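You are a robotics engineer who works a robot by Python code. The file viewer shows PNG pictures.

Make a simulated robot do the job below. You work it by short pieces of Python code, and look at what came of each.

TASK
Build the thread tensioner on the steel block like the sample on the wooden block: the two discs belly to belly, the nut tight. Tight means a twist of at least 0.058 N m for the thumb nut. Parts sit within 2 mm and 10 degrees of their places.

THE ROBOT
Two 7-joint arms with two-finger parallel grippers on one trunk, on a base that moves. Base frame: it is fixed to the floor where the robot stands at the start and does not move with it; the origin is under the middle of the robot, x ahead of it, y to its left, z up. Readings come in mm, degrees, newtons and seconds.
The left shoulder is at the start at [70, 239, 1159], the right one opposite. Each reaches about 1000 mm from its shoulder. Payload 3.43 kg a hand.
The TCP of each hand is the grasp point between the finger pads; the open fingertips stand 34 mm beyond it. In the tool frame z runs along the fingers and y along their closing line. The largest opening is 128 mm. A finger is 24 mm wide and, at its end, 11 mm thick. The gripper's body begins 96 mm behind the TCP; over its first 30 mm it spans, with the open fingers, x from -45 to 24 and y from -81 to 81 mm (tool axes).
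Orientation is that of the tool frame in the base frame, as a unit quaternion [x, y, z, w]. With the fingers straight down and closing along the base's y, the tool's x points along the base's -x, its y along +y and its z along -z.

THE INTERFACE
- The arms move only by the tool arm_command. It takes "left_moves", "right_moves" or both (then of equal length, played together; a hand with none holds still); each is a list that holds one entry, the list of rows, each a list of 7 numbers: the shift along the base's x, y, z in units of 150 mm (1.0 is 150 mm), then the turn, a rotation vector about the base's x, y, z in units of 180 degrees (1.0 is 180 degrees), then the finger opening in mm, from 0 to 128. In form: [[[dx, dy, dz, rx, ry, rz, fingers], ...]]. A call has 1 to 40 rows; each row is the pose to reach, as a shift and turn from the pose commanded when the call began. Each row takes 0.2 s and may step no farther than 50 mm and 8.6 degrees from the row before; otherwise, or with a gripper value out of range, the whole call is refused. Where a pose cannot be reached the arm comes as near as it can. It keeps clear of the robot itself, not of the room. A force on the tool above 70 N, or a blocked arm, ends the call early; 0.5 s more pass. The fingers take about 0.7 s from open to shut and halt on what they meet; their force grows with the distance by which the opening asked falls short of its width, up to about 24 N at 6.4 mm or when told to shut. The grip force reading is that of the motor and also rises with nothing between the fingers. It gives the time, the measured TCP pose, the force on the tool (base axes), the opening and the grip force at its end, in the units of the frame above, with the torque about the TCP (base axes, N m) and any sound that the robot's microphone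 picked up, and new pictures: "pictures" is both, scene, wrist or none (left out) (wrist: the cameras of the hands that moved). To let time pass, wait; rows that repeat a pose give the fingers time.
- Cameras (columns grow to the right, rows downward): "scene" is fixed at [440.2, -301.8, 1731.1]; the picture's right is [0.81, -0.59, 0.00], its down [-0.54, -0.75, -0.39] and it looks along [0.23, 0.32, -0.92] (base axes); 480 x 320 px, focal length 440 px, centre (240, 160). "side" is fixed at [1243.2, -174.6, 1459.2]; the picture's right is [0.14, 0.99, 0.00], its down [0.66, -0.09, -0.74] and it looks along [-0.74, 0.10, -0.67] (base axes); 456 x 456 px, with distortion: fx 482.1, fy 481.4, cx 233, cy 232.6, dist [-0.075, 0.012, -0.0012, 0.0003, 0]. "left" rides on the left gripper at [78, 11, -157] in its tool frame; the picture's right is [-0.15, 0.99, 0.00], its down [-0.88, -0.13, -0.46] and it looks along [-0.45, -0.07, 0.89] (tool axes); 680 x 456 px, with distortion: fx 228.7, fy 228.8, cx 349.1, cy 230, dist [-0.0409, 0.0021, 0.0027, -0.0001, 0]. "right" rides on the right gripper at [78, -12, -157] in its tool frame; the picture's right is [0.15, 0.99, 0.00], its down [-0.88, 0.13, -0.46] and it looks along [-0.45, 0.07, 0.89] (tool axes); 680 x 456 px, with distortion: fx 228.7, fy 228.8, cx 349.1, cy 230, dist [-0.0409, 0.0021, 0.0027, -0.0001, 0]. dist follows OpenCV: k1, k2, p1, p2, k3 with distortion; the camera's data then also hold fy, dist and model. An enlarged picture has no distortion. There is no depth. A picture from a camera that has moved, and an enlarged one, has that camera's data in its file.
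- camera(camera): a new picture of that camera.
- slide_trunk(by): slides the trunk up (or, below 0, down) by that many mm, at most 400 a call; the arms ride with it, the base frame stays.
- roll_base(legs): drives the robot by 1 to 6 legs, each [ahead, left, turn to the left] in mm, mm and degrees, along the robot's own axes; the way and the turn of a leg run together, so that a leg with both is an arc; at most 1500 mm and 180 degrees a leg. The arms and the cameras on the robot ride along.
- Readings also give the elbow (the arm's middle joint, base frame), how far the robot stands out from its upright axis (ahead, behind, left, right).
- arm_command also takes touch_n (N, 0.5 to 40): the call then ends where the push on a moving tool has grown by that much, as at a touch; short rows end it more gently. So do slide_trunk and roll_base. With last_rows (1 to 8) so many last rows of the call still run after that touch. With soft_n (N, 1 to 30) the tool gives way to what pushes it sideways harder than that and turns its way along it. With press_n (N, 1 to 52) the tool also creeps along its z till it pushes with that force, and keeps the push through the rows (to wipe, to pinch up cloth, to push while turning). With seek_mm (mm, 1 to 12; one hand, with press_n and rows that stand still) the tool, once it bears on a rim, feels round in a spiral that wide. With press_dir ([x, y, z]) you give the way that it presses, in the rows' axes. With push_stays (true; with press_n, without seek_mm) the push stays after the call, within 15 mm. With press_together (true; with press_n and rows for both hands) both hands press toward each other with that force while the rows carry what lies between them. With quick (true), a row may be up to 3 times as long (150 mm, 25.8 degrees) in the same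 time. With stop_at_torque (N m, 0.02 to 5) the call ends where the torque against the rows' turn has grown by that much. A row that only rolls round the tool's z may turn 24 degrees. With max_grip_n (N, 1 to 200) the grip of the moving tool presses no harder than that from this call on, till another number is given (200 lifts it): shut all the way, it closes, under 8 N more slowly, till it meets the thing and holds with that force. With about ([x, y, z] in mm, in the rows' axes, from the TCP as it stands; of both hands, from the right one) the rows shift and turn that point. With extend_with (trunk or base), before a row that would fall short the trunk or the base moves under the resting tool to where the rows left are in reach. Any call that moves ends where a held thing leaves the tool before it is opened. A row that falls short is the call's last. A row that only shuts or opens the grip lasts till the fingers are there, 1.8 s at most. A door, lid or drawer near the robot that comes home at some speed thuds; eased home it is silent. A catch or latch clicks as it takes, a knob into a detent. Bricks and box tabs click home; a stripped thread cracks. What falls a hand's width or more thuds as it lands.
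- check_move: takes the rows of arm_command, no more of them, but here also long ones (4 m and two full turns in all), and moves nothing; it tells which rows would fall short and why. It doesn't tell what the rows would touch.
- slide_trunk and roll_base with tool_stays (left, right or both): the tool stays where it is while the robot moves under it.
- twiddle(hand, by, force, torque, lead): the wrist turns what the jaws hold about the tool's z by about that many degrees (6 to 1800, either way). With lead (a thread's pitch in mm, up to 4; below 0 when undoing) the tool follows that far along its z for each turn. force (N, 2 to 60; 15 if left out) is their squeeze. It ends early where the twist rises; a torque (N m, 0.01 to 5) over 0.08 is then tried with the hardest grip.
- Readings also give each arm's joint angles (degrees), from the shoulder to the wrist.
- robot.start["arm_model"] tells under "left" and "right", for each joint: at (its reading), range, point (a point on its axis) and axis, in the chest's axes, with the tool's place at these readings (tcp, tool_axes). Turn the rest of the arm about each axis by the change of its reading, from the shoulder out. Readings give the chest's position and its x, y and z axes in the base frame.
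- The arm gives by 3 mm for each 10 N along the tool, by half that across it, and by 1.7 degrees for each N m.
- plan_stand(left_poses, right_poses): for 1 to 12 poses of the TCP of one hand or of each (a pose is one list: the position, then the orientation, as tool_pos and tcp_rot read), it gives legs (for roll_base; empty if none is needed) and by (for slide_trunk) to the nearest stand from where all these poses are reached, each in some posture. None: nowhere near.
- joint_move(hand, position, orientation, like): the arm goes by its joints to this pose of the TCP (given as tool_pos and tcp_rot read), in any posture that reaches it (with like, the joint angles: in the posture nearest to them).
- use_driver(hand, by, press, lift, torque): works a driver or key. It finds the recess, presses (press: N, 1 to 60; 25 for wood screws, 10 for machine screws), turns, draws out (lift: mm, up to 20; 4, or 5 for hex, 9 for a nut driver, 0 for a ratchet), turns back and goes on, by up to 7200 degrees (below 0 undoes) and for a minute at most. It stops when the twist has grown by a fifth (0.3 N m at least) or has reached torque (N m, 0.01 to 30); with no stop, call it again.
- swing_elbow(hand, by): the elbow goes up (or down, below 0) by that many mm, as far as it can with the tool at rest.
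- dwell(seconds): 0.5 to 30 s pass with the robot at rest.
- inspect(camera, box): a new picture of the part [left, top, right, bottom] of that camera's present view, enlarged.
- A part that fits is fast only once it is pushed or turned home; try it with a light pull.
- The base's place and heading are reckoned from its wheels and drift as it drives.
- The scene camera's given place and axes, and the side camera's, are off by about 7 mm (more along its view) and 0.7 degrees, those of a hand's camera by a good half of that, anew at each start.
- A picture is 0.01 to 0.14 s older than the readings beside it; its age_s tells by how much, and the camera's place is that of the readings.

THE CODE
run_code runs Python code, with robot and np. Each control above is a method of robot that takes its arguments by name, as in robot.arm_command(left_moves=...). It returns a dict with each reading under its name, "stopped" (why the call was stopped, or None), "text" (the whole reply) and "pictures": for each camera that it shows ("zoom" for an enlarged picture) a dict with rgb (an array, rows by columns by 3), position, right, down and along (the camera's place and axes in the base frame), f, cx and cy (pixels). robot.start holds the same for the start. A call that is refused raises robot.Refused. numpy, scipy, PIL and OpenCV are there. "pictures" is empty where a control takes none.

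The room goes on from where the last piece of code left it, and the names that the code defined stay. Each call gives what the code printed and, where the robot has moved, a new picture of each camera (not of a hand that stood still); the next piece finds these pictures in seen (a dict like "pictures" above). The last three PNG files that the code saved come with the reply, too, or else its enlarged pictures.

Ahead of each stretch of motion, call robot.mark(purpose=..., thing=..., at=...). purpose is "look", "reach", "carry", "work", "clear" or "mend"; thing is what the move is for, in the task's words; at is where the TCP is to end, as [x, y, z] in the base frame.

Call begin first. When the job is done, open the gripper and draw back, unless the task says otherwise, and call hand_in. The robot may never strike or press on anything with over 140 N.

Request:
begin()

```text
The code runs in /workdir/runs/start0.
time: 0.0
left_tool_pos: [651.3, 79.5, 1104.1]
left_tcp_rot: [0.0, 1.0, 0.0, -0.001]
left_ft_force: [0.4, 0.1, 0.1]
left_wrist_torque: [-0.01, -0.02, -0.01]
left_opening: 128.1
left_grip_force: 0.0
left_joint angles: [99.8, 19.6, -76.4, 81.6, -83.2, 107.8, -115.9]
left_elbow: [476.9, 353.9, 1238.0]
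right_tool_pos: [449.4, -267.1, 1097.2]
right_tcp_rot: [0.0, 1.0, 0.0, -0.001]
right_ft_force: [0.6, 1.3, 0.2]
right_wrist_torque: [0.01, 0.05, 0.03]
right_opening: 128.2
right_grip_force: 0.1
right_joint angles: [91.3, 51.1, -58.7, 125.8, -69.2, 115.1, -100.4]
right_elbow: [358.6, -556.2, 1184.7]
trunk travel left (down, up): [-639.0, 301.0]
robot x, y, heading: [0.3, -0.3, -0.2]
stands out: [703.0, 299.0, 432.0, 638.0]
chest position: [5.1, -0.5, 1157.2]
chest axes: [[1.0, 0.0, -0.0043], [0.0, 1.0, 0.0009], [0.0043, -0.0009, 1.0]]
at 0 s; pictures: scene, right, left, side
```

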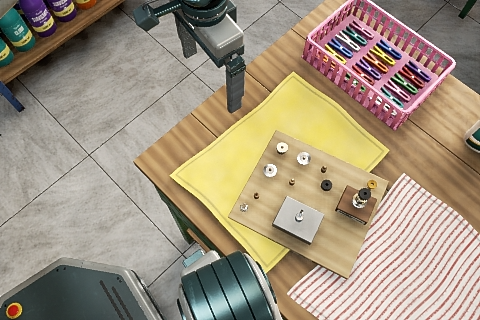

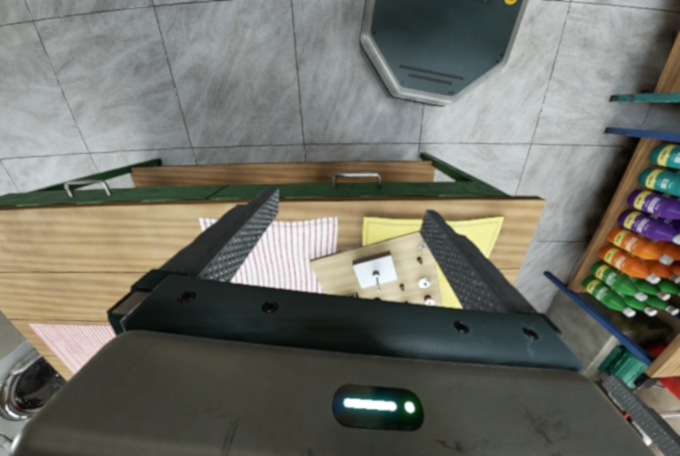

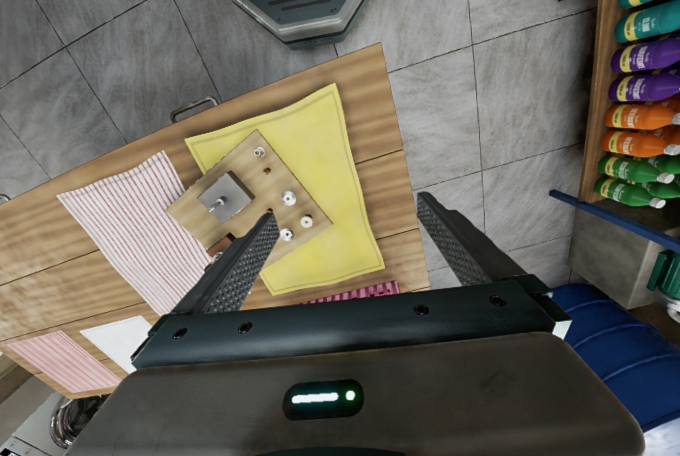

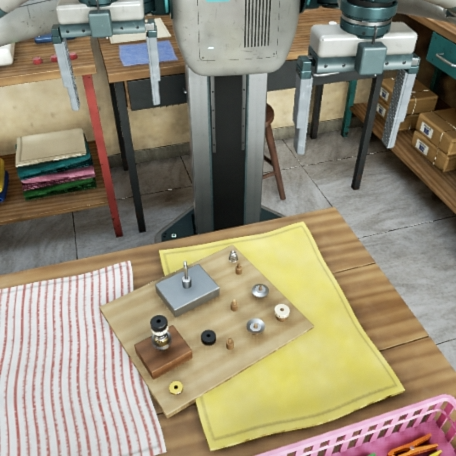

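```python
from PIL import Image
import json
def save(p,name,scale=1):
    im=Image.fromarray(np.asarray(p['rgb']).astype(np.uint8))
    if scale!=1: im=im.resize((int(im.width*scale),int(im.height*scale)),Image.LANCZOS)
    im.save(name)
def meta(p): return {k:v for k,v in p.items() if k!='rgb'}
Z={}
def zoom(cam,box,name,scale=1):
    r=robot.inspect(camera=cam,box=box); p=r['pictures']['zoom']; Z[name]=p; save(p,name+'.png',scale); return p
p=zoom('side',[120,230,320,430],'s1'); print(meta(p),p['rgb'].shape)
p=zoom('scene',[225,125,395,280],'c1'); print(meta(p),p['rgb'].shape)
p=zoom('side',[130,305,200,375],'s2')
print(robot.start.keys()); print(robot.start['arm_model'])
```

```text
{'position': array([1243.2, -174.6, 1459.2]), 'right': array([0.1364, 0.9907, 0.    ]), 'down': array([ 0.6609, -0.091 , -0.745 ]), 'along': array([-0.738 ,  0.1016, -0.6671]), 'f': 1077.2, 'cx': 257.8, 'cy': 5.8, 'age_s': 0.064} (456, 456, 3)
{'position': array([ 440.2, -301.8, 1731.1]), 'right': array([ 0.8104, -0.5858,  0.    ]), 'down': array([-0.5397, -0.7467, -0.3889]), 'along': array([ 0.2278,  0.3152, -0.9213]), 'f': 907.6, 'cx': 95.5, 'cy': 72.3, 'age_s': 0.084} (320, 480, 3)
dict_keys(['stopped', 'text', 'time', 'left_tool_pos', 'left_tcp_rot', 'left_ft_force', 'left_wrist_torque', 'left_opening', 'left_grip_force', 'left_joint angles', 'left_elbow', 'right_tool_pos', 'right_tcp_rot', 'right_ft_force', 'right_wrist_torque', 'right_opening', 'right_grip_force', 'right_joint angles', 'right_elbow', 'trunk travel left (down, up)', 'robot x, y, heading', 'stands out', 'chest position', 'chest axes', 'pictures', 'arm_model'])
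{'left': {'at': [99.77, 19.61, -76.38, 81.59, -83.16, 107.84, -115.86], 'range': [[-66.0, 170.0], [-23.0, 147.0], [-147.0, 147.0], [2.0, 144.0], [-164.0, 164.0], [-115.0, 115.0], [-172.0, 172.0]], 'point': [[65.0, 164.3, 0.5], [65.0, 240.5, 0.4], [184.2, 283.6, 21.5], [471.6, 354.4, 80.0], [544.6, 277.4, 117.3], [639.1, 81.4, 188.3], [639.5, 81.4, 133.3]], 'axis': [[0.0, -1.0, 0.0009], [-0.174, 0.0009, 0.9847], [-0.9276, -0.3357, -0.1636], [0.2469, -0.2227, -0.9431], [-0.4128, 0.8563, -0.3104], [0.8999, 0.4361, 0.0063], [-0.0075, 0.001, 1.0]], 'slides': [False, False, False, False, False, False, False], 'tcp': [640.9, 81.2, -47.7], 'tool_axes': [[-1.0, 0.0001, -0.0075], [0.0001, 1.0, -0.001], [0.0075, -0.001, -1.0]]}, 'right': {'at': [91.29, 51.08, -58.73, 125.84, -69.22, 115.1, -100.38], 'range': [[-66.0, 170.0], [-23.0, 147.0], [-147.0, 147.0], [2.0, 144.0], [-164.0, 164.0], [-115.0, 115.0], [-172.0, 172.0]], 'point': [[65.0, -162.2, 0.8], [65.0, -238.4, 0.9], [145.7, -338.4, 3.1], [355.3, -554.2, 25.9], [401.6, -468.5, 82.3], [438.2, -264.5, 179.5], [438.6, -264.6, 124.5]], 'axis': [[0.0, -1.0, 0.0009], [0.0269, -0.0009, -0.9996], [0.628, -0.778, 0.0176], [-0.4267, -0.3254, 0.8438], [0.1599, 0.8912, 0.4245], [-0.9836, 0.1801, -0.0075], [0.0075, -0.0011, -1.0]], 'slides': [False, False, False, False, False, False, False], 'tcp': [439.9, -264.8, -56.5], 'tool_axes': [[-1.0, -0.0001, -0.0075], [-0.0001, 1.0, -0.0011], [0.0075, -0.0011, -1.0]]}}
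at 0 s; pictures: s1.png, c1.png, s2.png
```

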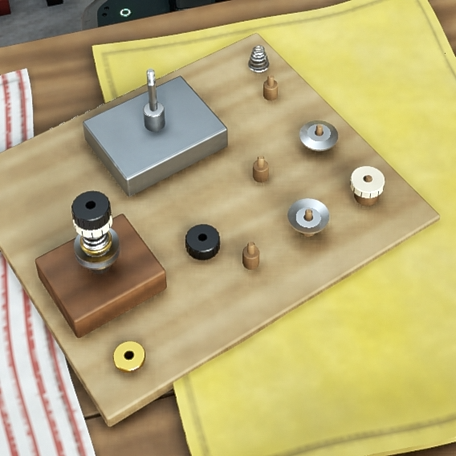

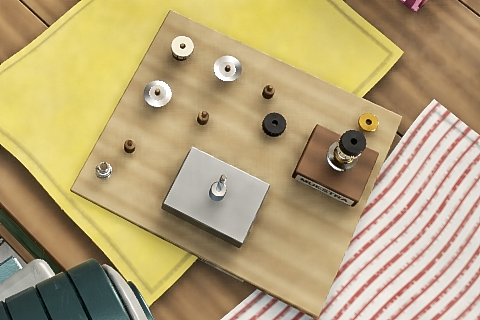

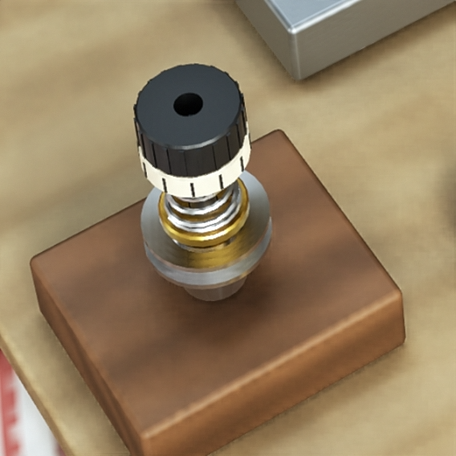

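```python
p=zoom('side',[230,275,306,351],'s3',2)
p=zoom('side',[160,240,250,330],'s4',2)
p=zoom('side',[160,320,245,405],'s5',2)
```

```text
at 0 s; pictures: s3.png, s4.png, s5.png
```

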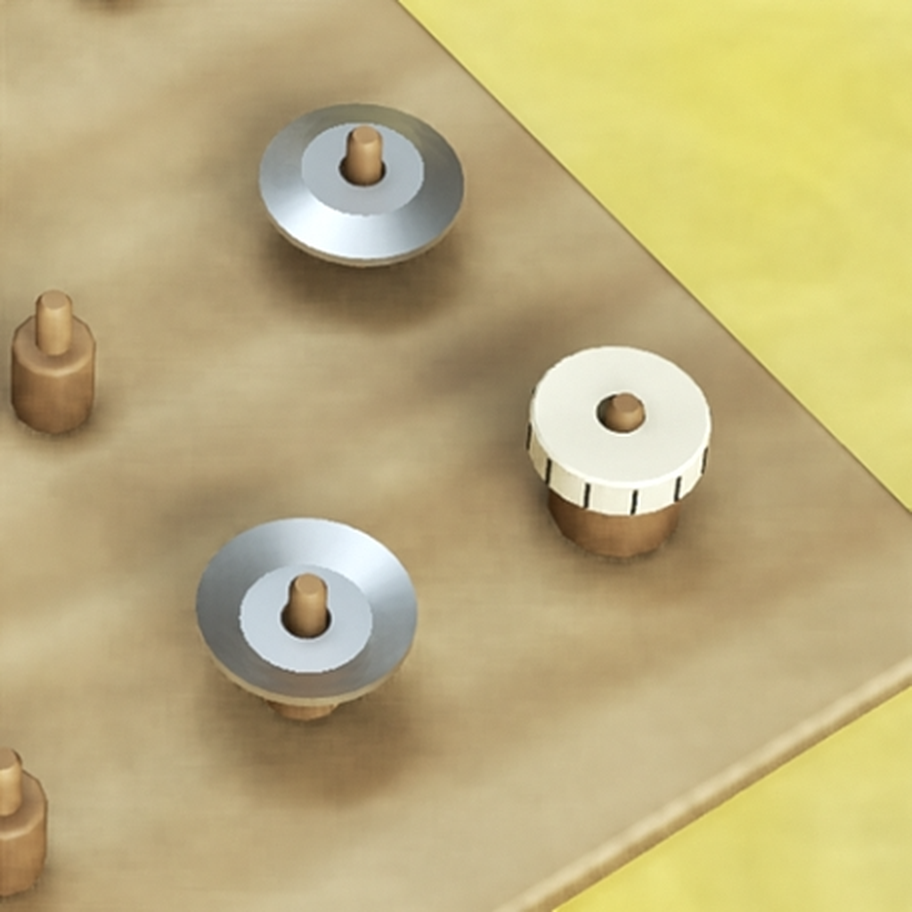

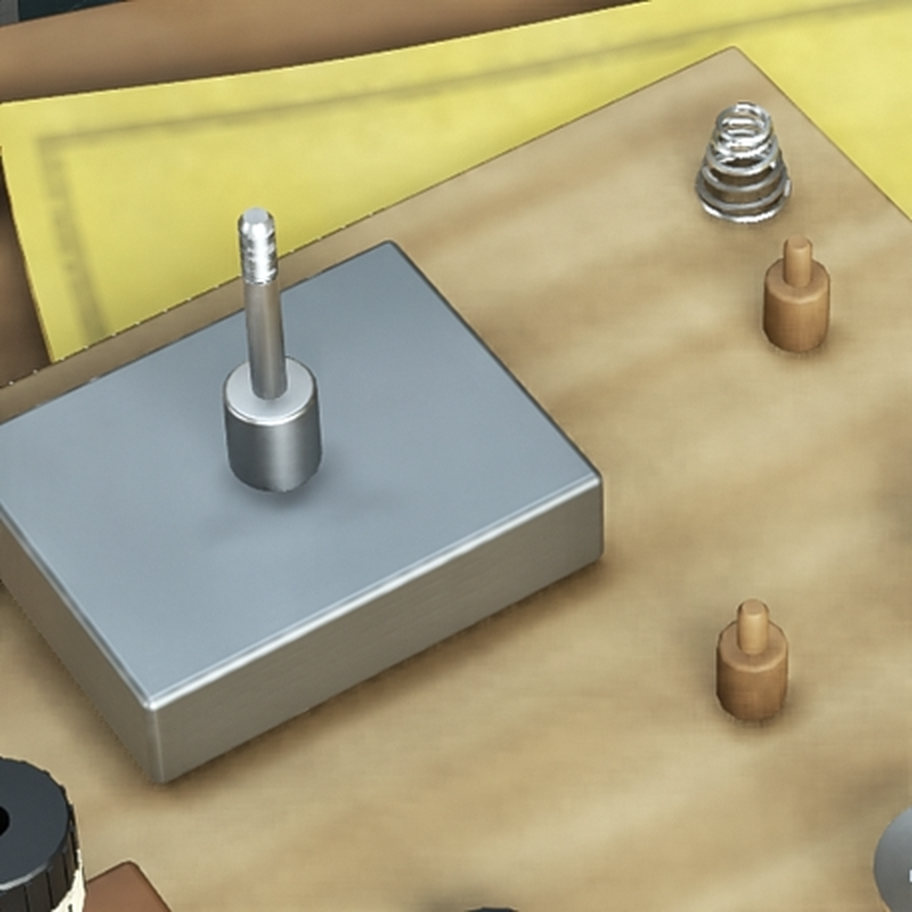

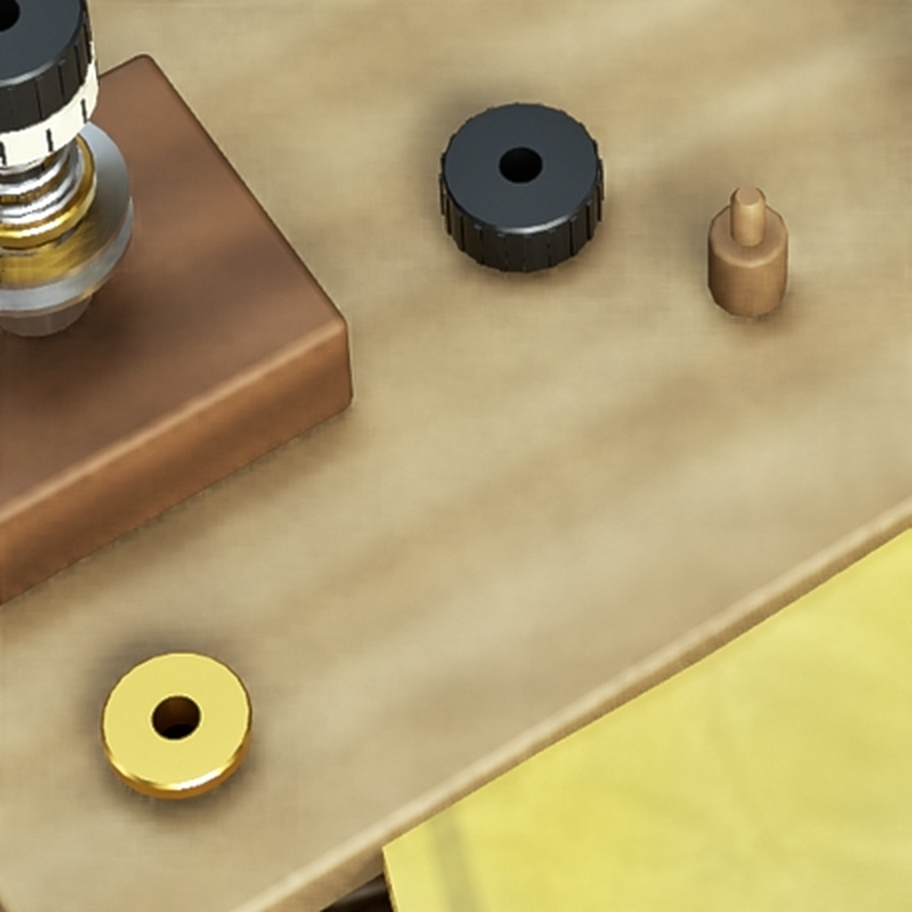

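```python
p=zoom('scene',[322,170,402,224],'c2',2)
p=zoom('scene',[250,135,330,189],'c3',2)
p=zoom('scene',[235,185,325,245],'c4',2)
```

```text
at 0 s; pictures: c2.png, c3.png, c4.png
```

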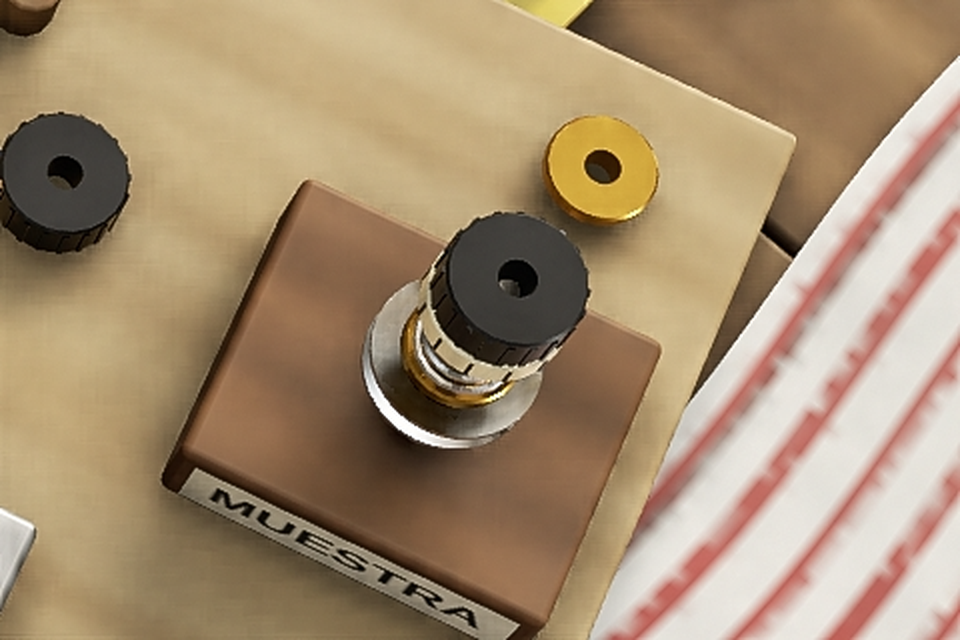

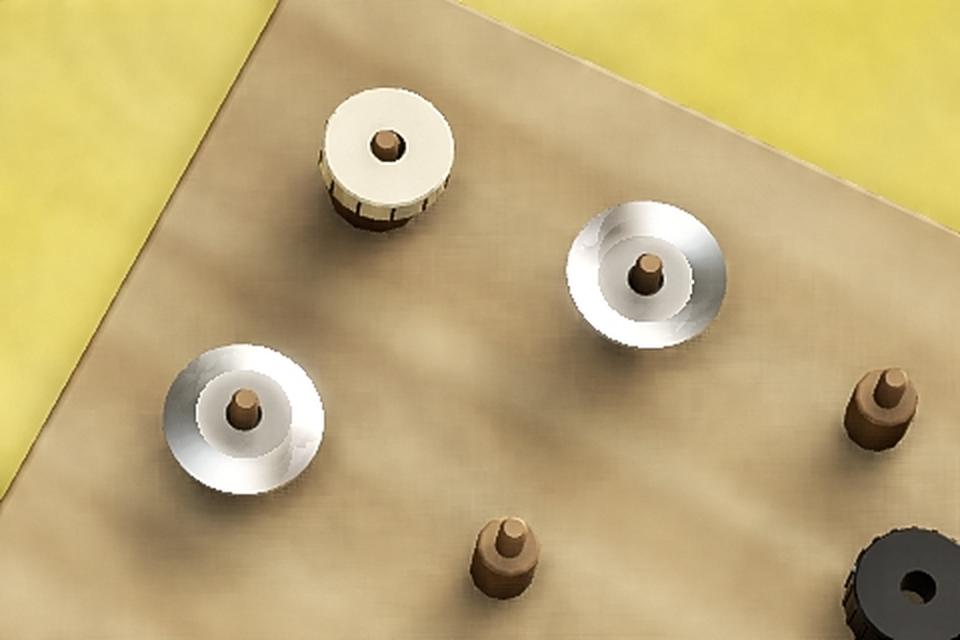

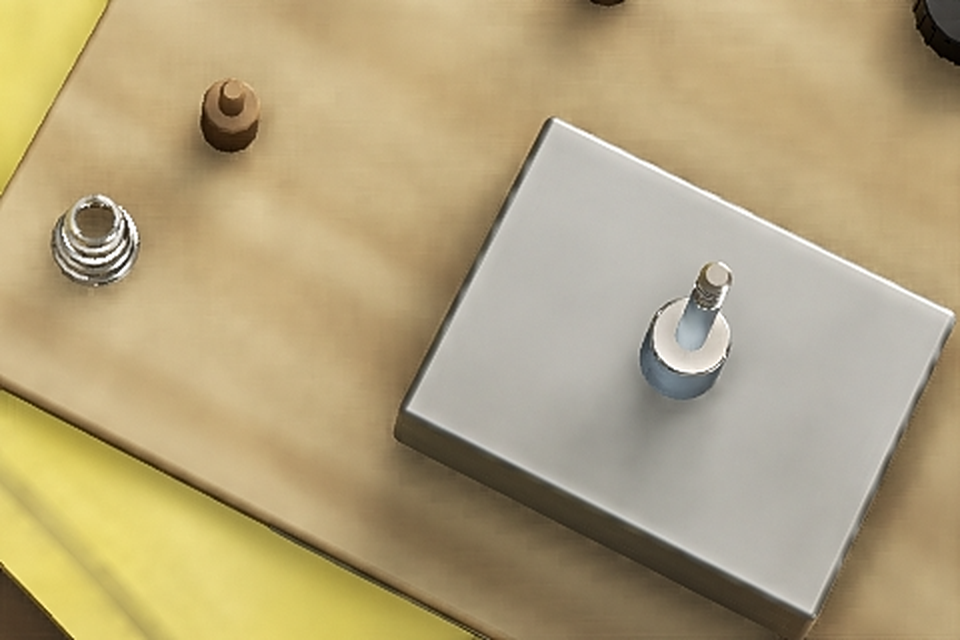

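```python
p=zoom('side',[140,312,182,354],'s6',2)
p=zoom('left',[170,130,330,270],'l1',1.5); print(meta(p),p['rgb'].shape)
p=zoom('right',[340,225,450,305],'r1',1.5); print(meta(p),p['rgb'].shape)
```

```text
{'position': array([ 572.8,   91.8, 1263.9]), 'right': array([1.463e-01, 9.892e-01, 8.000e-04]), 'down': array([ 0.8818, -0.1309,  0.453 ]), 'along': array([ 0.4483, -0.0655, -0.8915]), 'f': 718.9, 'cx': 662.0, 'cy': 327.9, 'age_s': 0.088} (455, 680, 3)
{'position': array([ 371.8, -279.2, 1254.7]), 'right': array([-0.1468,  0.9891,  0.0014]), 'down': array([0.8807, 0.13  , 0.4555]), 'along': array([ 0.4504,  0.0681, -0.8903]), 'f': 1290.1, 'cx': 77.9, 'cy': 28.9, 'age_s': 0.07} (455, 680, 3)
at 0 s; pictures: s6.png, l1.png, r1.png
```

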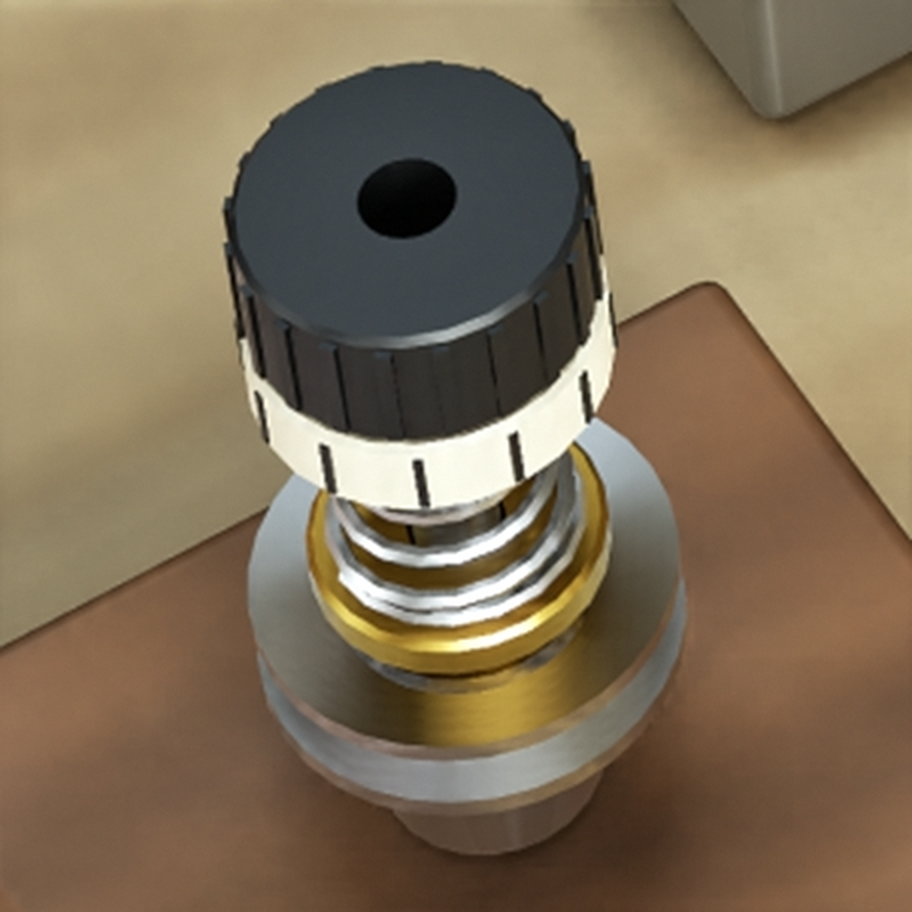

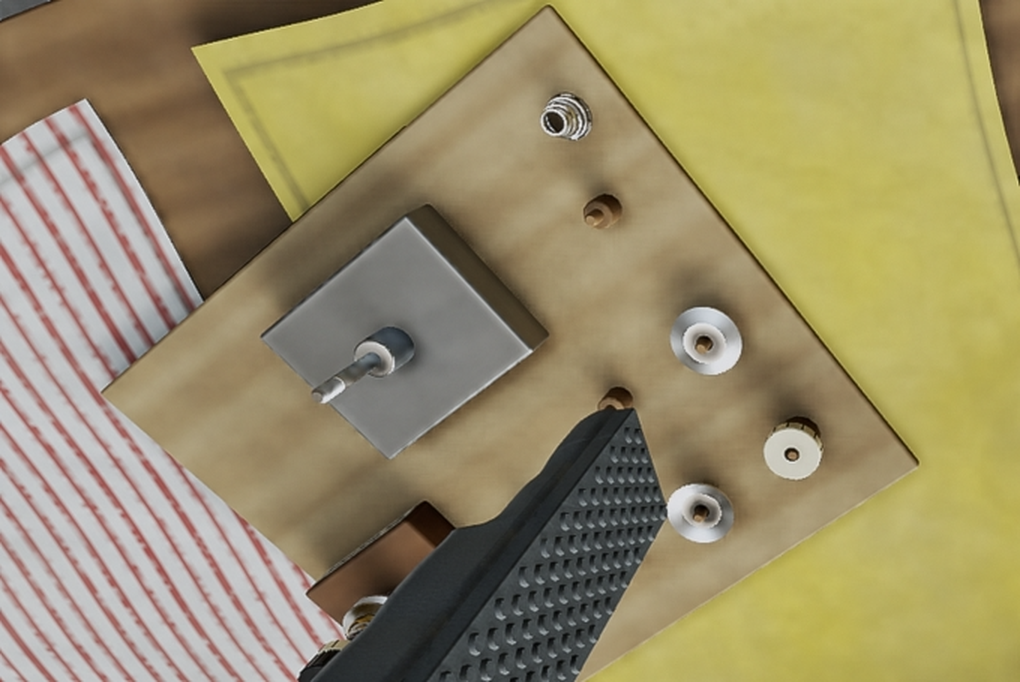

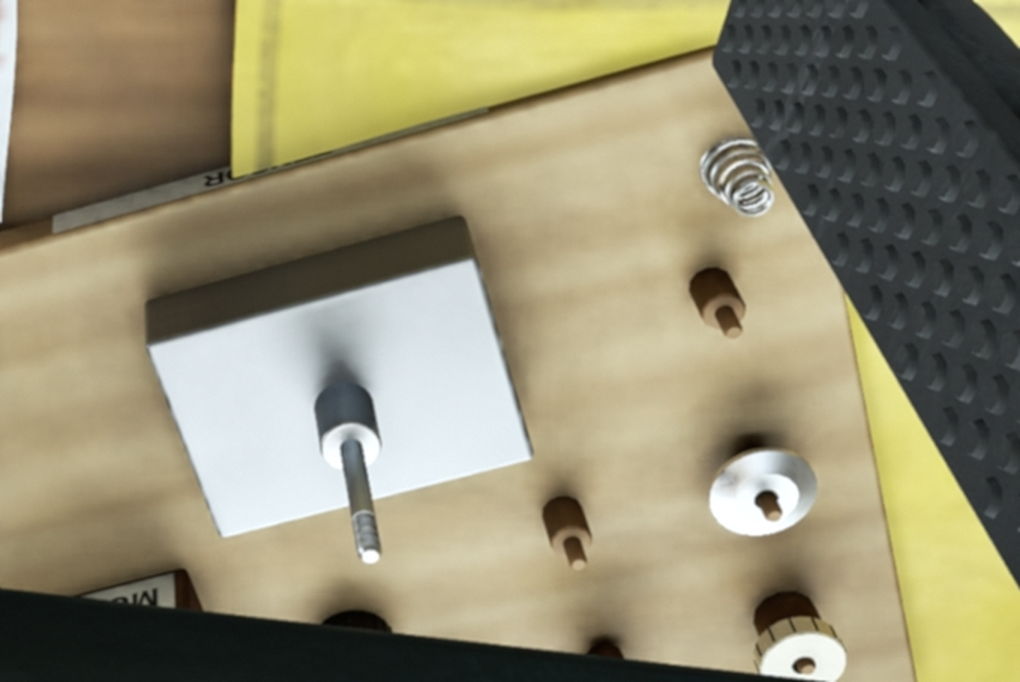

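```python
from scipy.spatial.transform import Rotation as Rot
from scipy.optimize import least_squares
np.set_printoptions(precision=2,suppress=True,linewidth=150)
def camR(p):
    M=np.array([p['right'],p['down'],p['along']],float).T
    u,s,vt=np.linalg.svd(M); return u@vt
def ray(p,u,v):
    d=camR(p)@np.array([(u-p['cx'])/p['f'],(v-p['cy'])/p['f'],1.0]); return np.array(p['position'],float),d/np.linalg.norm(d)
def tri(rays):
    A=np.zeros((3,3));b=np.zeros(3)
    for o,d in rays:
        M=np.eye(3)-np.outer(d,d);A+=M;b+=M@o
    X=np.linalg.solve(A,b); return X,[np.linalg.norm(np.cross(X-o,d)) for o,d in rays]
raw={'s3':('side',2,{'pA':(365,135),'pD':(624,402),'pB':(308,583),'p2':(54,299)}),
's4':('side',2,{'post':(256,215),'p1':(797,243),'p2':(752,608),'bc1':(735,46),'k1':(390,240),'k2':(601,474),'k3':(150,706)}),
's5':('side',2,{'nut':(520,164),'p3':(748,196),'wash':(176,717)}),
's6':('side',2,{'snut':(407,198)}),
'c2':('scene',2,{'nut':(65,172),'wash':(602,166),'snut':(518,278)}),
'c3':('scene',2,{'pD':(385,140),'pB':(650,263),'pA':(243,399),'p2':(513,527),'p3':(894,378)}),
'c4':('scene',2,{'p1':(231,88),'post':(715,273),'k2':(553,118),'k3':(955,316),'k1':(405,408),'k4':(815,615)}),
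'l1':('left',1.5,{'post':(318,396),'p1':(591,220),'pA':(702,349),'pD':(791,455),'pB':(699,518),'k1':(408,215),'k2':(532,351),'k3':(391,459),'k4':(261,336),'bc1':(548,5)}),
'r1':('right',1.5,{'post':(370,555),'p1':(732,331),'p2':(578,564),'pA':(773,514),'pD':(806,667),'k1':(472,257),'k2':(533,459),'k3':(222,537),'k4':(148,346)})}
names=sorted({k for v in raw.values() for k in v[2]})
X0={}
for n in names:
    rs=[ray(Z[z],v[2][n][0]/v[1],v[2][n][1]/v[1]) for z,v in raw.items() if n in v[2]]
    X0[n],e=tri(rs); print(n,X0[n],np.array(e))
cams=['side','scene','left','right']
def projc(p,X,d=np.zeros(6)):
    R=camR(p); o=np.array(p['position'])+R@d[:3]; R=R@Rot.from_rotvec(np.radians(d[3:])).as_matrix()
    c=(np.asarray(X)-o)@R
    return np.stack([p['cx']+p['f']*c[...,0]/c[...,2],p['cy']+p['f']*c[...,1]/c[...,2]],-1)
def res(x):
    D={c:x[6*i:6*i+6] for i,c in enumerate(cams)}; P={n:x[24+3*i:27+3*i] for i,n in enumerate(names)}
    r=[]
    for z,(c,s,pts) in raw.items():
        for n,uv in pts.items(): r+=list((projc(Z[z],P[n],D[c])-np.array(uv)/s)/(2 if n[0] in 'kb' else 0.7))
    for c in cams:
        k=1 if c in('side','scene') else .55
        r+=list(D[c]/(k*np.array([4,4,7,.4,.4,.4])))
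    return np.array(r)
s=least_squares(res,np.concatenate([np.zeros(24)]+[X0[n] for n in names]))
D={c:s.x[6*i:6*i+6] for i,c in enumerate(cams)}; P={n:s.x[24+3*i:27+3*i] for i,n in enumerate(names)}
print(s.cost,D)
for n in names: print(n,P[n])
print(s.fun)
```

```text
bc1 [567.56 -80.18 815.49] [2.46 2.46]
k1 [ 632.02 -150.63  837.35] [3.01 1.72 2.01 3.  ]
k2 [ 692.58 -120.26  838.32] [2.28 2.17 1.7  3.55]
k3 [ 731.96 -198.68  837.38] [2.38 1.93 1.56 3.1 ]
k4 [ 671.55 -228.16  836.75] [2.11 0.31 2.36]
nut [ 783.05 -150.85  828.23] [0.04 0.04]
p1 [643.66 -78.83 839.22] [2.8  1.32 1.92 3.19]
p2 [725.37 -99.78 839.73] [1.25 1.5  1.28 3.81]
p3 [ 801.59 -118.67  839.52] [0.2 0.2]
pA [701.37 -49.94 839.14] [2.28 1.79 2.04 3.27]
pB [779.75 -73.36 838.9 ] [1.24 1.03 1.86]
pD [754.43 -23.9  839.53] [1.67 2.01 1.2  3.39]
post [ 681.48 -174.13  897.05] [2.52 1.21 1.28 2.9 ]
snut [ 803.53 -222.19  903.72] [0.01 0.01]
wash [ 865.74 -207.17  824.1 ] [0.24 0.24]
7.91680166318609 {'side': array([-1.39,  0.67,  0.94, -0.03,  0.37,  0.17]), 'scene': array([-1.16,  1.35, -0.53,  0.17, -0.05, -0.2 ]), 'left': array([ 0.74, -0.75, -1.85,  0.06,  0.05, -0.15]), 'right': array([-0.52,  1.19,  1.43,  0.03, -0.13,  0.06])}
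bc1 [567.23 -77.73 814.7 ]
k1 [ 632.43 -149.45  836.98]
k2 [ 693.08 -119.04  837.55]
k3 [ 732.31 -197.59  837.22]
k4 [ 671.55 -227.84  837.55]
nut [ 783.55 -147.79  827.02]
p1 [644.15 -77.5  838.15]
p2 [726.55 -97.7  838.52]
p3 [ 802.11 -115.59  838.19]
pA [701.95 -48.61 837.88]
pB [779.89 -71.11 838.27]
pD [755.36 -22.38 838.01]
post [ 681.86 -172.99  896.62]
snut [ 803.98 -219.36  903.01]
wash [ 866.31 -204.33  823.75]
[ 0.05  0.09 -0.33 -0.14 -0.14  0.23 -0.25  0.34 -0.03 -0.15  0.55 -0.02  0.58 -0.69 -0.03 -0.02 -0.03  0.44 -0.21  0.02 -0.07  0.11 -0.08  0.02
 -0.06  0.02  0.25 -0.06 -0.13  0.03 -0.07 -0.08  0.24  0.24 -0.23 -0.22  0.11  0.12 -0.64 -0.23  0.42 -0.56  0.37 -0.24 -0.05 -0.06  0.33  0.86
  0.15  0.52 -0.42 -0.73 -0.17 -0.55 -0.7   0.2  -0.58  0.33  0.45  0.15 -0.02 -0.12 -0.59 -0.99  1.03  0.11 -0.58  0.48 -0.53  0.32 -0.1  -0.07
 -0.49  0.1   0.25  0.6   0.05  0.01  0.23  0.16  0.2   0.34 -0.31 -0.45  0.06 -0.11 -0.01  0.04  0.14  0.34 -0.52 -0.15 -0.13 -0.33 -0.24  0.24
 -0.35  0.17  0.13 -0.09  0.93  0.43 -0.29  0.34 -0.08  0.43 -0.13 -0.5   0.34 -0.34 -0.48  0.25  0.23 -0.68 -0.24  0.54  0.37  0.12 -0.59  0.29]
at 0 s; pictures: none, as the robot has not moved
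```

```python
import cv2
from scipy.ndimage import map_coordinates, gaussian_filter
def circ(c,r,n=72,a0=0,a1=360):
    t=np.radians(np.linspace(a0,a1,n)); return np.stack([c[0]+r*np.cos(t),c[1]+r*np.sin(t),c[2]+0*t],-1)
def cdist(p,d,c,r,uv):
    q=projc(p,circ(c,r,1441),d); cc=projc(p,np.array(c),d)
    out=[]
    for w in uv:
        i=np.argmin(np.linalg.norm(q[:-1]-w,axis=1)); t=q[i+1]-q[i]; n=np.array([t[1],-t[0]])/np.linalg.norm(t)
        out.append((w-q[i])@n)
    return np.array(out)
def fit_axis(z,cam,sc,xy,pts,z0,r0,fixr=False):
    uv=np.array(pts,float)/sc
    s=least_squares(lambda x:cdist(Z[z],D[cam],[xy[0],xy[1],x[0]],r0 if fixr else x[1],uv),[z0,r0],diff_step=1e-5)
    return s.x,np.abs(s.fun).max()
print('A rim top',fit_axis('s3','side',2,P['pA'],[(260,182),(465,184),(362,103),(362,260)],828,15))
print('A rim bottom',fit_axis('s3','side',2,P['pA'],[(362,267),(340,265)],828,15,True))
print('A flat',fit_axis('s3','side',2,P['pA'],[(302,168),(424,170),(362,214)],830,9))
print('A hole',fit_axis('s3','side',2,P['pA'],[(340,169),(386,170),(362,187)],830,3))
print('B rim top',fit_axis('s3','side',2,P['pB'],[(196,607),(418,609),(306,517),(306,699)],832,15))
print('B rim bottom',fit_axis('s3','side',2,P['pB'],[(306,707)],832,15,True))
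print('B flat',fit_axis('s3','side',2,P['pB'],[(241,618),(372,620),(306,673),(306,565)],830,9))
print('B hole',fit_axis('s3','side',2,P['pB'],[(281,618),(331,619),(306,639)],830,3))
print('D top',fit_axis('s3','side',2,P['pD'],[(531,412),(710,416),(620,346),(620,483)],836,12))
print('D hole',fit_axis('s3','side',2,P['pD'],[(597,412),(645,414),(620,432)],836,3))
print('D bot',fit_axis('s3','side',2,P['pD'],[(620,515),(585,507),(677,502)],830,12.5,True))
print('nut top',fit_axis('s5','side',2,P['nut'],[(442,170),(602,165),(520,103),(522,232)],827,12))
print('nut hole',fit_axis('s5','side',2,P['nut'],[(499,165),(543,164),(520,147),(521,182)],827,3))
print('nut bot',fit_axis('s5','side',2,P['nut'],[(524,271)],817,12,True))
print('wash top',fit_axis('s5','side',2,P['wash'],[(103,722),(251,715),(178,653),(175,787)],823,10))
print('wash hole',fit_axis('s5','side',2,P['wash'],[(152,718),(201,716),(177,696),(176,740)],823,3))
print('wash bot',fit_axis('s5','side',2,P['wash'],[(176,799)],820,10,True))
print('collar top',fit_axis('s4','side',2,P['post'],[(224,392),(318,388),(271,424)],857,8))
print('collar bot',fit_axis('s4','side',2,P['post'],[(275,491)],837,8,True))
print('peg2 shoulder',fit_axis('s3','side',2,P['p2'],[(12,340),(95,342),(54,373)],828,6))
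print('peg2 bot',fit_axis('s3','side',2,P['p2'],[(54,434)],817,6,True))
print('s dial bot',fit_axis('s6','side',2,P['snut'],[(430,510),(335,493),(520,481)],885,12.5,True))
print('s nut top',fit_axis('s6','side',2,P['snut'],[(232,215),(585,190),(415,62),(400,346)],903,12))
print('s nut bot',fit_axis('s6','side',2,P['snut'],[(410,440)],893,12,True))
print('s wash top',fit_axis('s6','side',2,P['snut'],[(308,545),(610,530),(455,652)],870,10))
print('s wash bot',fit_axis('s6','side',2,P['snut'],[(455,675)],870,10,True))
print('s B rim',fit_axis('s6','side',2,P['snut'],[(248,590),(682,560),(460,746)],868,15))
print('s A rim',fit_axis('s6','side',2,P['snut'],[(465,802)],860,15,True))
p=zoom('side',[160,372,192,404],'s7',2)
p=zoom('side',[218,241,250,273],'s8',2)
p=zoom('scene',[357,174,387,194],'c5',2)
```

```text
A rim top (array([828.02,  15.  ]), np.float64(0.3272654221780071))
A rim bottom (array([826.29,  15.  ]), np.float64(0.12913123607679158))
A flat (array([830.81,   8.86]), np.float64(0.08052869456010427))
A hole (array([830.39,   3.34]), np.float64(0.007535008518298891))
B rim top (array([833.18,  14.99]), np.float64(0.4296321328206214))
B rim bottom (array([831.31,  15.  ]), np.float64(6.827641630001029e-06))
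B flat (array([830.59,   8.88]), np.float64(0.47893546141932714))
B hole (array([830.57,   3.37]), np.float64(0.059968642385531096))
D top (array([835.35,  12.26]), np.float64(1.2448036112972525))
D hole (array([835.41,   3.3 ]), np.float64(0.6624767733237671))
D bot (array([829.02,  12.5 ]), np.float64(0.20067907573819352))
nut top (array([826.31,  11.96]), np.float64(1.3914688567970797))
nut hole (array([826.9 ,   3.27]), np.float64(0.7045234173037059))
nut bot (array([816.72,  12.  ]), np.float64(3.479192270535508e-06))
wash top (array([823.12,  10.2 ]), np.float64(0.17187531947227472))
wash hole (array([823.49,   3.37]), np.float64(0.06124539498362954))
wash bot (array([819.61,  10.  ]), np.float64(2.804491466035879e-06))
collar top (array([855.04,   7.9 ]), np.float64(0.45322687212189033))
collar bot (array([838.34,   8.  ]), np.float64(3.16469913150727e-06))
peg2 shoulder (array([829.6 ,   5.87]), np.float64(0.05631152903948769))
peg2 bot (array([816.26,   6.  ]), np.float64(1.3282686122828177e-05))
s dial bot (array([885.5,  12.5]), np.float64(0.9499856836287971))
s nut top (array([902.53,  11.82]), np.float64(0.8451883358242681))
s nut bot (array([892.46,  12.  ]), np.float64(1.2973692903627815e-06))
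s wash top (array([866.33,  10.49]), np.float64(0.3244585141025179))
s wash bot (array([862.95,  10.  ]), np.float64(1.1052625470354407e-05))
s B rim (array([861.91,  15.09]), np.float64(0.5369177634656691))
s A rim (array([855.15,  15.  ]), np.float64(5.012524913722657e-07))
at 0 s; pictures: s7.png, s8.png, c5.png
```

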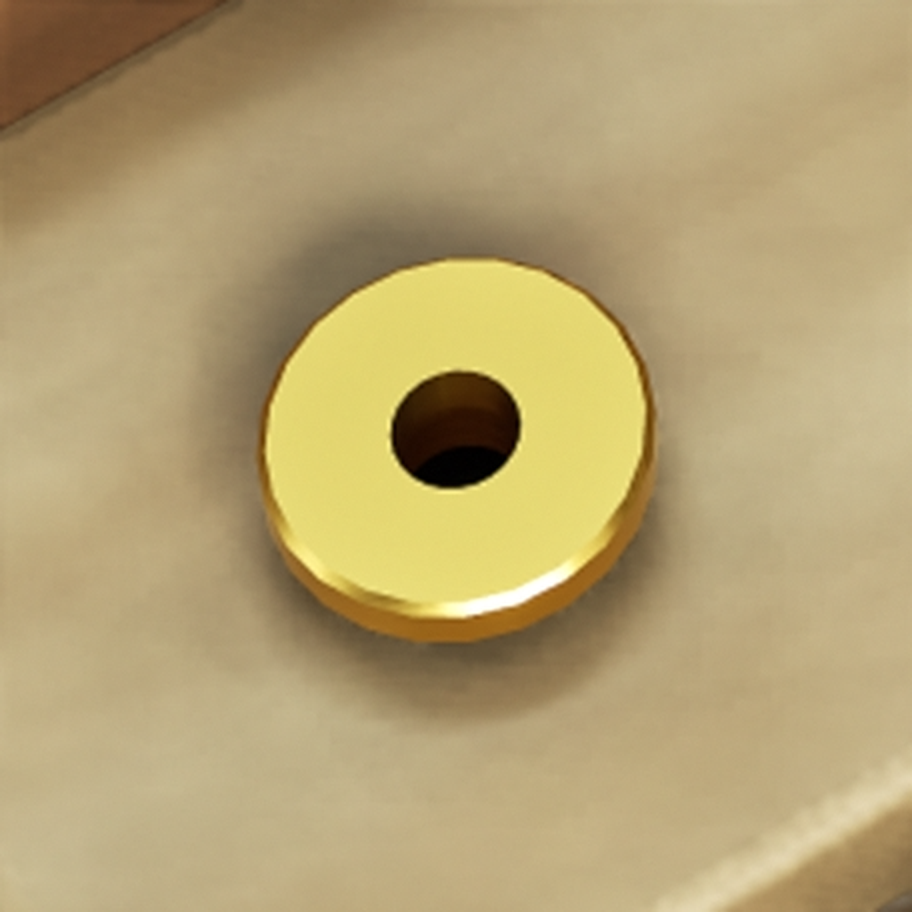

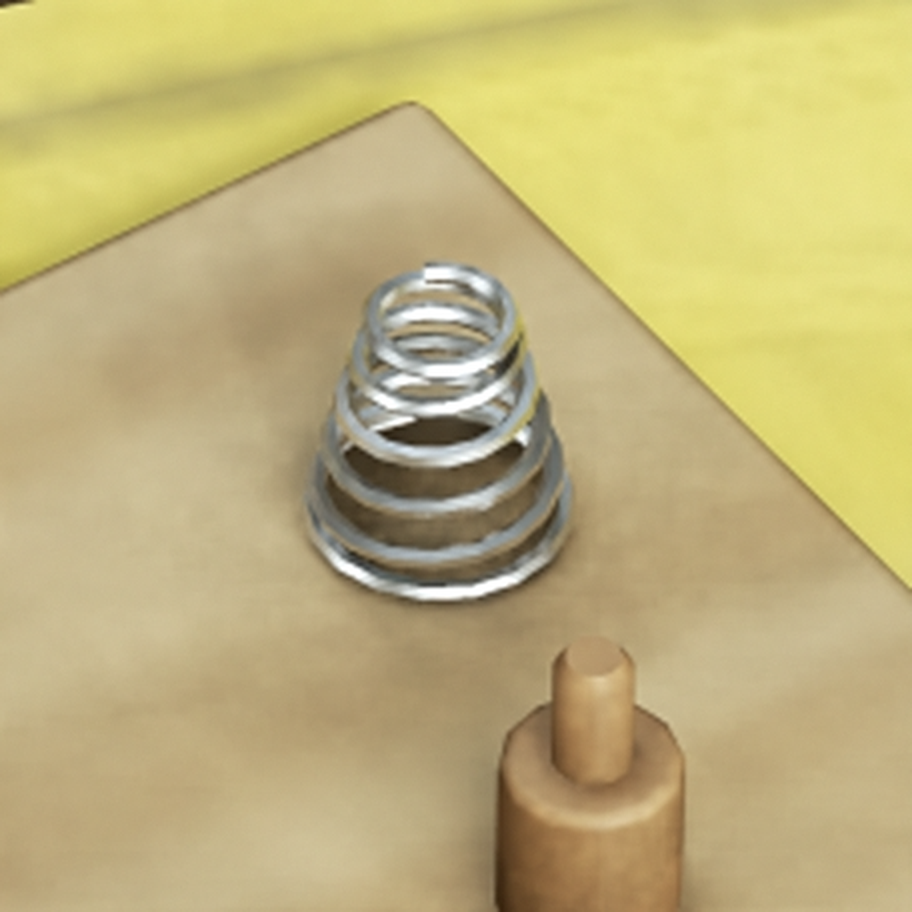

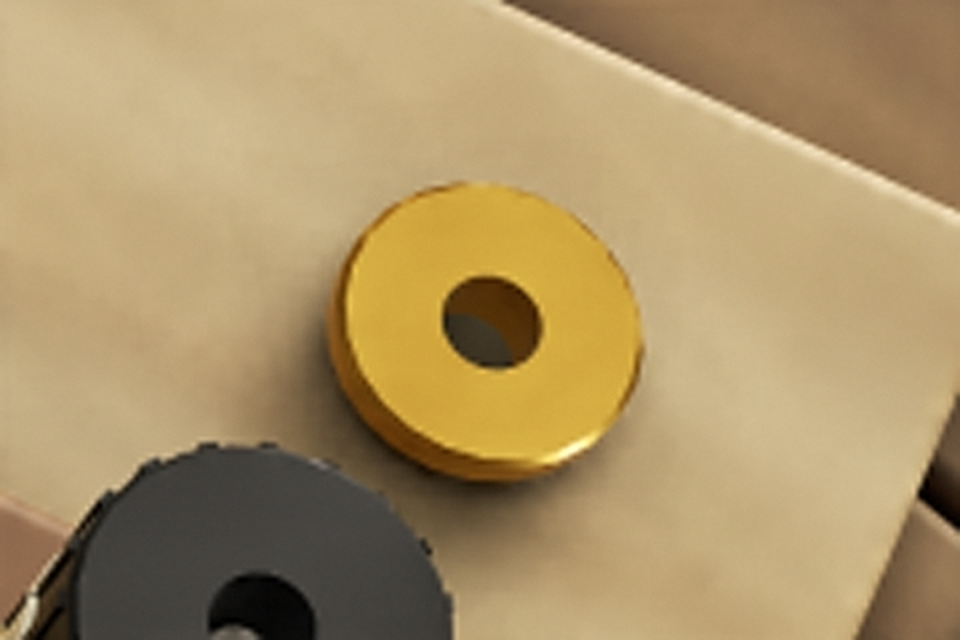

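```python
def rayc(p,u,v,d=np.zeros(6)):
    R=camR(p); o=np.array(p['position'])+R@d[:3]; R=R@Rot.from_rotvec(np.radians(d[3:])).as_matrix()
    if 'dist' in p:
        K=np.array([[p['f'],0,p['cx']],[0,p['fy'],p['cy']],[0,0,1]])
        x,y=cv2.undistortPoints(np.array([[[u,v]]],float),K,np.array(p['dist'],float))[0,0]
    else: x,y=(u-p['cx'])/p['f'],(v-p['cy'])/p['f']
    w=R@np.array([x,y,1]); return o,w/np.linalg.norm(w)
def atz(r,z): return r[0]+r[1]*(z-r[0][2])/r[1][2]
print('spring top',tri([rayc(Z['s8'],441/2,321/2,D['side']),rayc(Z['c4'],96/2,218/2,D['scene']),rayc(Z['l1'],554/1.5,122/1.5,D['left']),rayc(Z['r1'],756/1.5,199/1.5,D['right'])]))
print('spring bot',fit_axis('s8','side',2,[607,-79.5],[(307,505),(574,505),(441,602)],817,9))
S0=robot.start['pictures']
for uv,z in [((400,199),805),((200,199),805),((440,104),200),((440,104),50),((357,174),700),((280,166),200)]:
    print(uv,atz(rayc(S0['right'],*uv),z))
q=[0,1,0,0]
poses=[[702,-49,857]+q,[780,-71,863]+q,[866,-204,853]+q,[866,-204,960]+q,[607,-80,852]+q,[682,-173,950]+q]
print(robot.plan_stand(left_poses=poses))
print(robot.plan_stand(right_poses=poses))
p=zoom('side',[280,110,400,170],'f1',2)
p=zoom('scene',[205,70,265,120],'f2',2)
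p=zoom('left',[230,170,470,300],'f3',1.5)
```

```text
spring top (array([607.1 , -81.73, 833.1 ]), [np.float64(0.2862727090281986), np.float64(0.5205875979393962), np.float64(0.22482077038196666), np.float64(0.8743574143464533)])
spring bot (array([814.18,   8.8 ]), np.float64(17.73596467036189))
(400, 199) [ 512.42 -151.02  805.  ]
(200, 199) [ 572.07 -565.31  805.  ]
(440, 104) [273.75  85.81 200.  ]
(440, 104) [259.8  137.72  50.  ]
(357, 174) [ 498.41 -240.21  700.  ]
(280, 166) [ 626.57 -558.61  200.  ]
{'stopped': None, 'text': 'legs: [[225.0, -225.0, 0.0]]\nby: 0.0', 'legs': [[225.0, -225.0, 0.0]], 'by': 0.0, 'pictures': {}}
{'stopped': None, 'text': 'legs: [[150.0, 0.0, 0.0], [0.0, 0.0, 15.0]]\nby: 0.0', 'legs': [[150.0, 0.0, 0.0], [0.0, 0.0, 15.0]], 'by': 0.0, 'pictures': {}}
at 0 s; pictures: scene, side, f1.png, f2.png, f3.png
```

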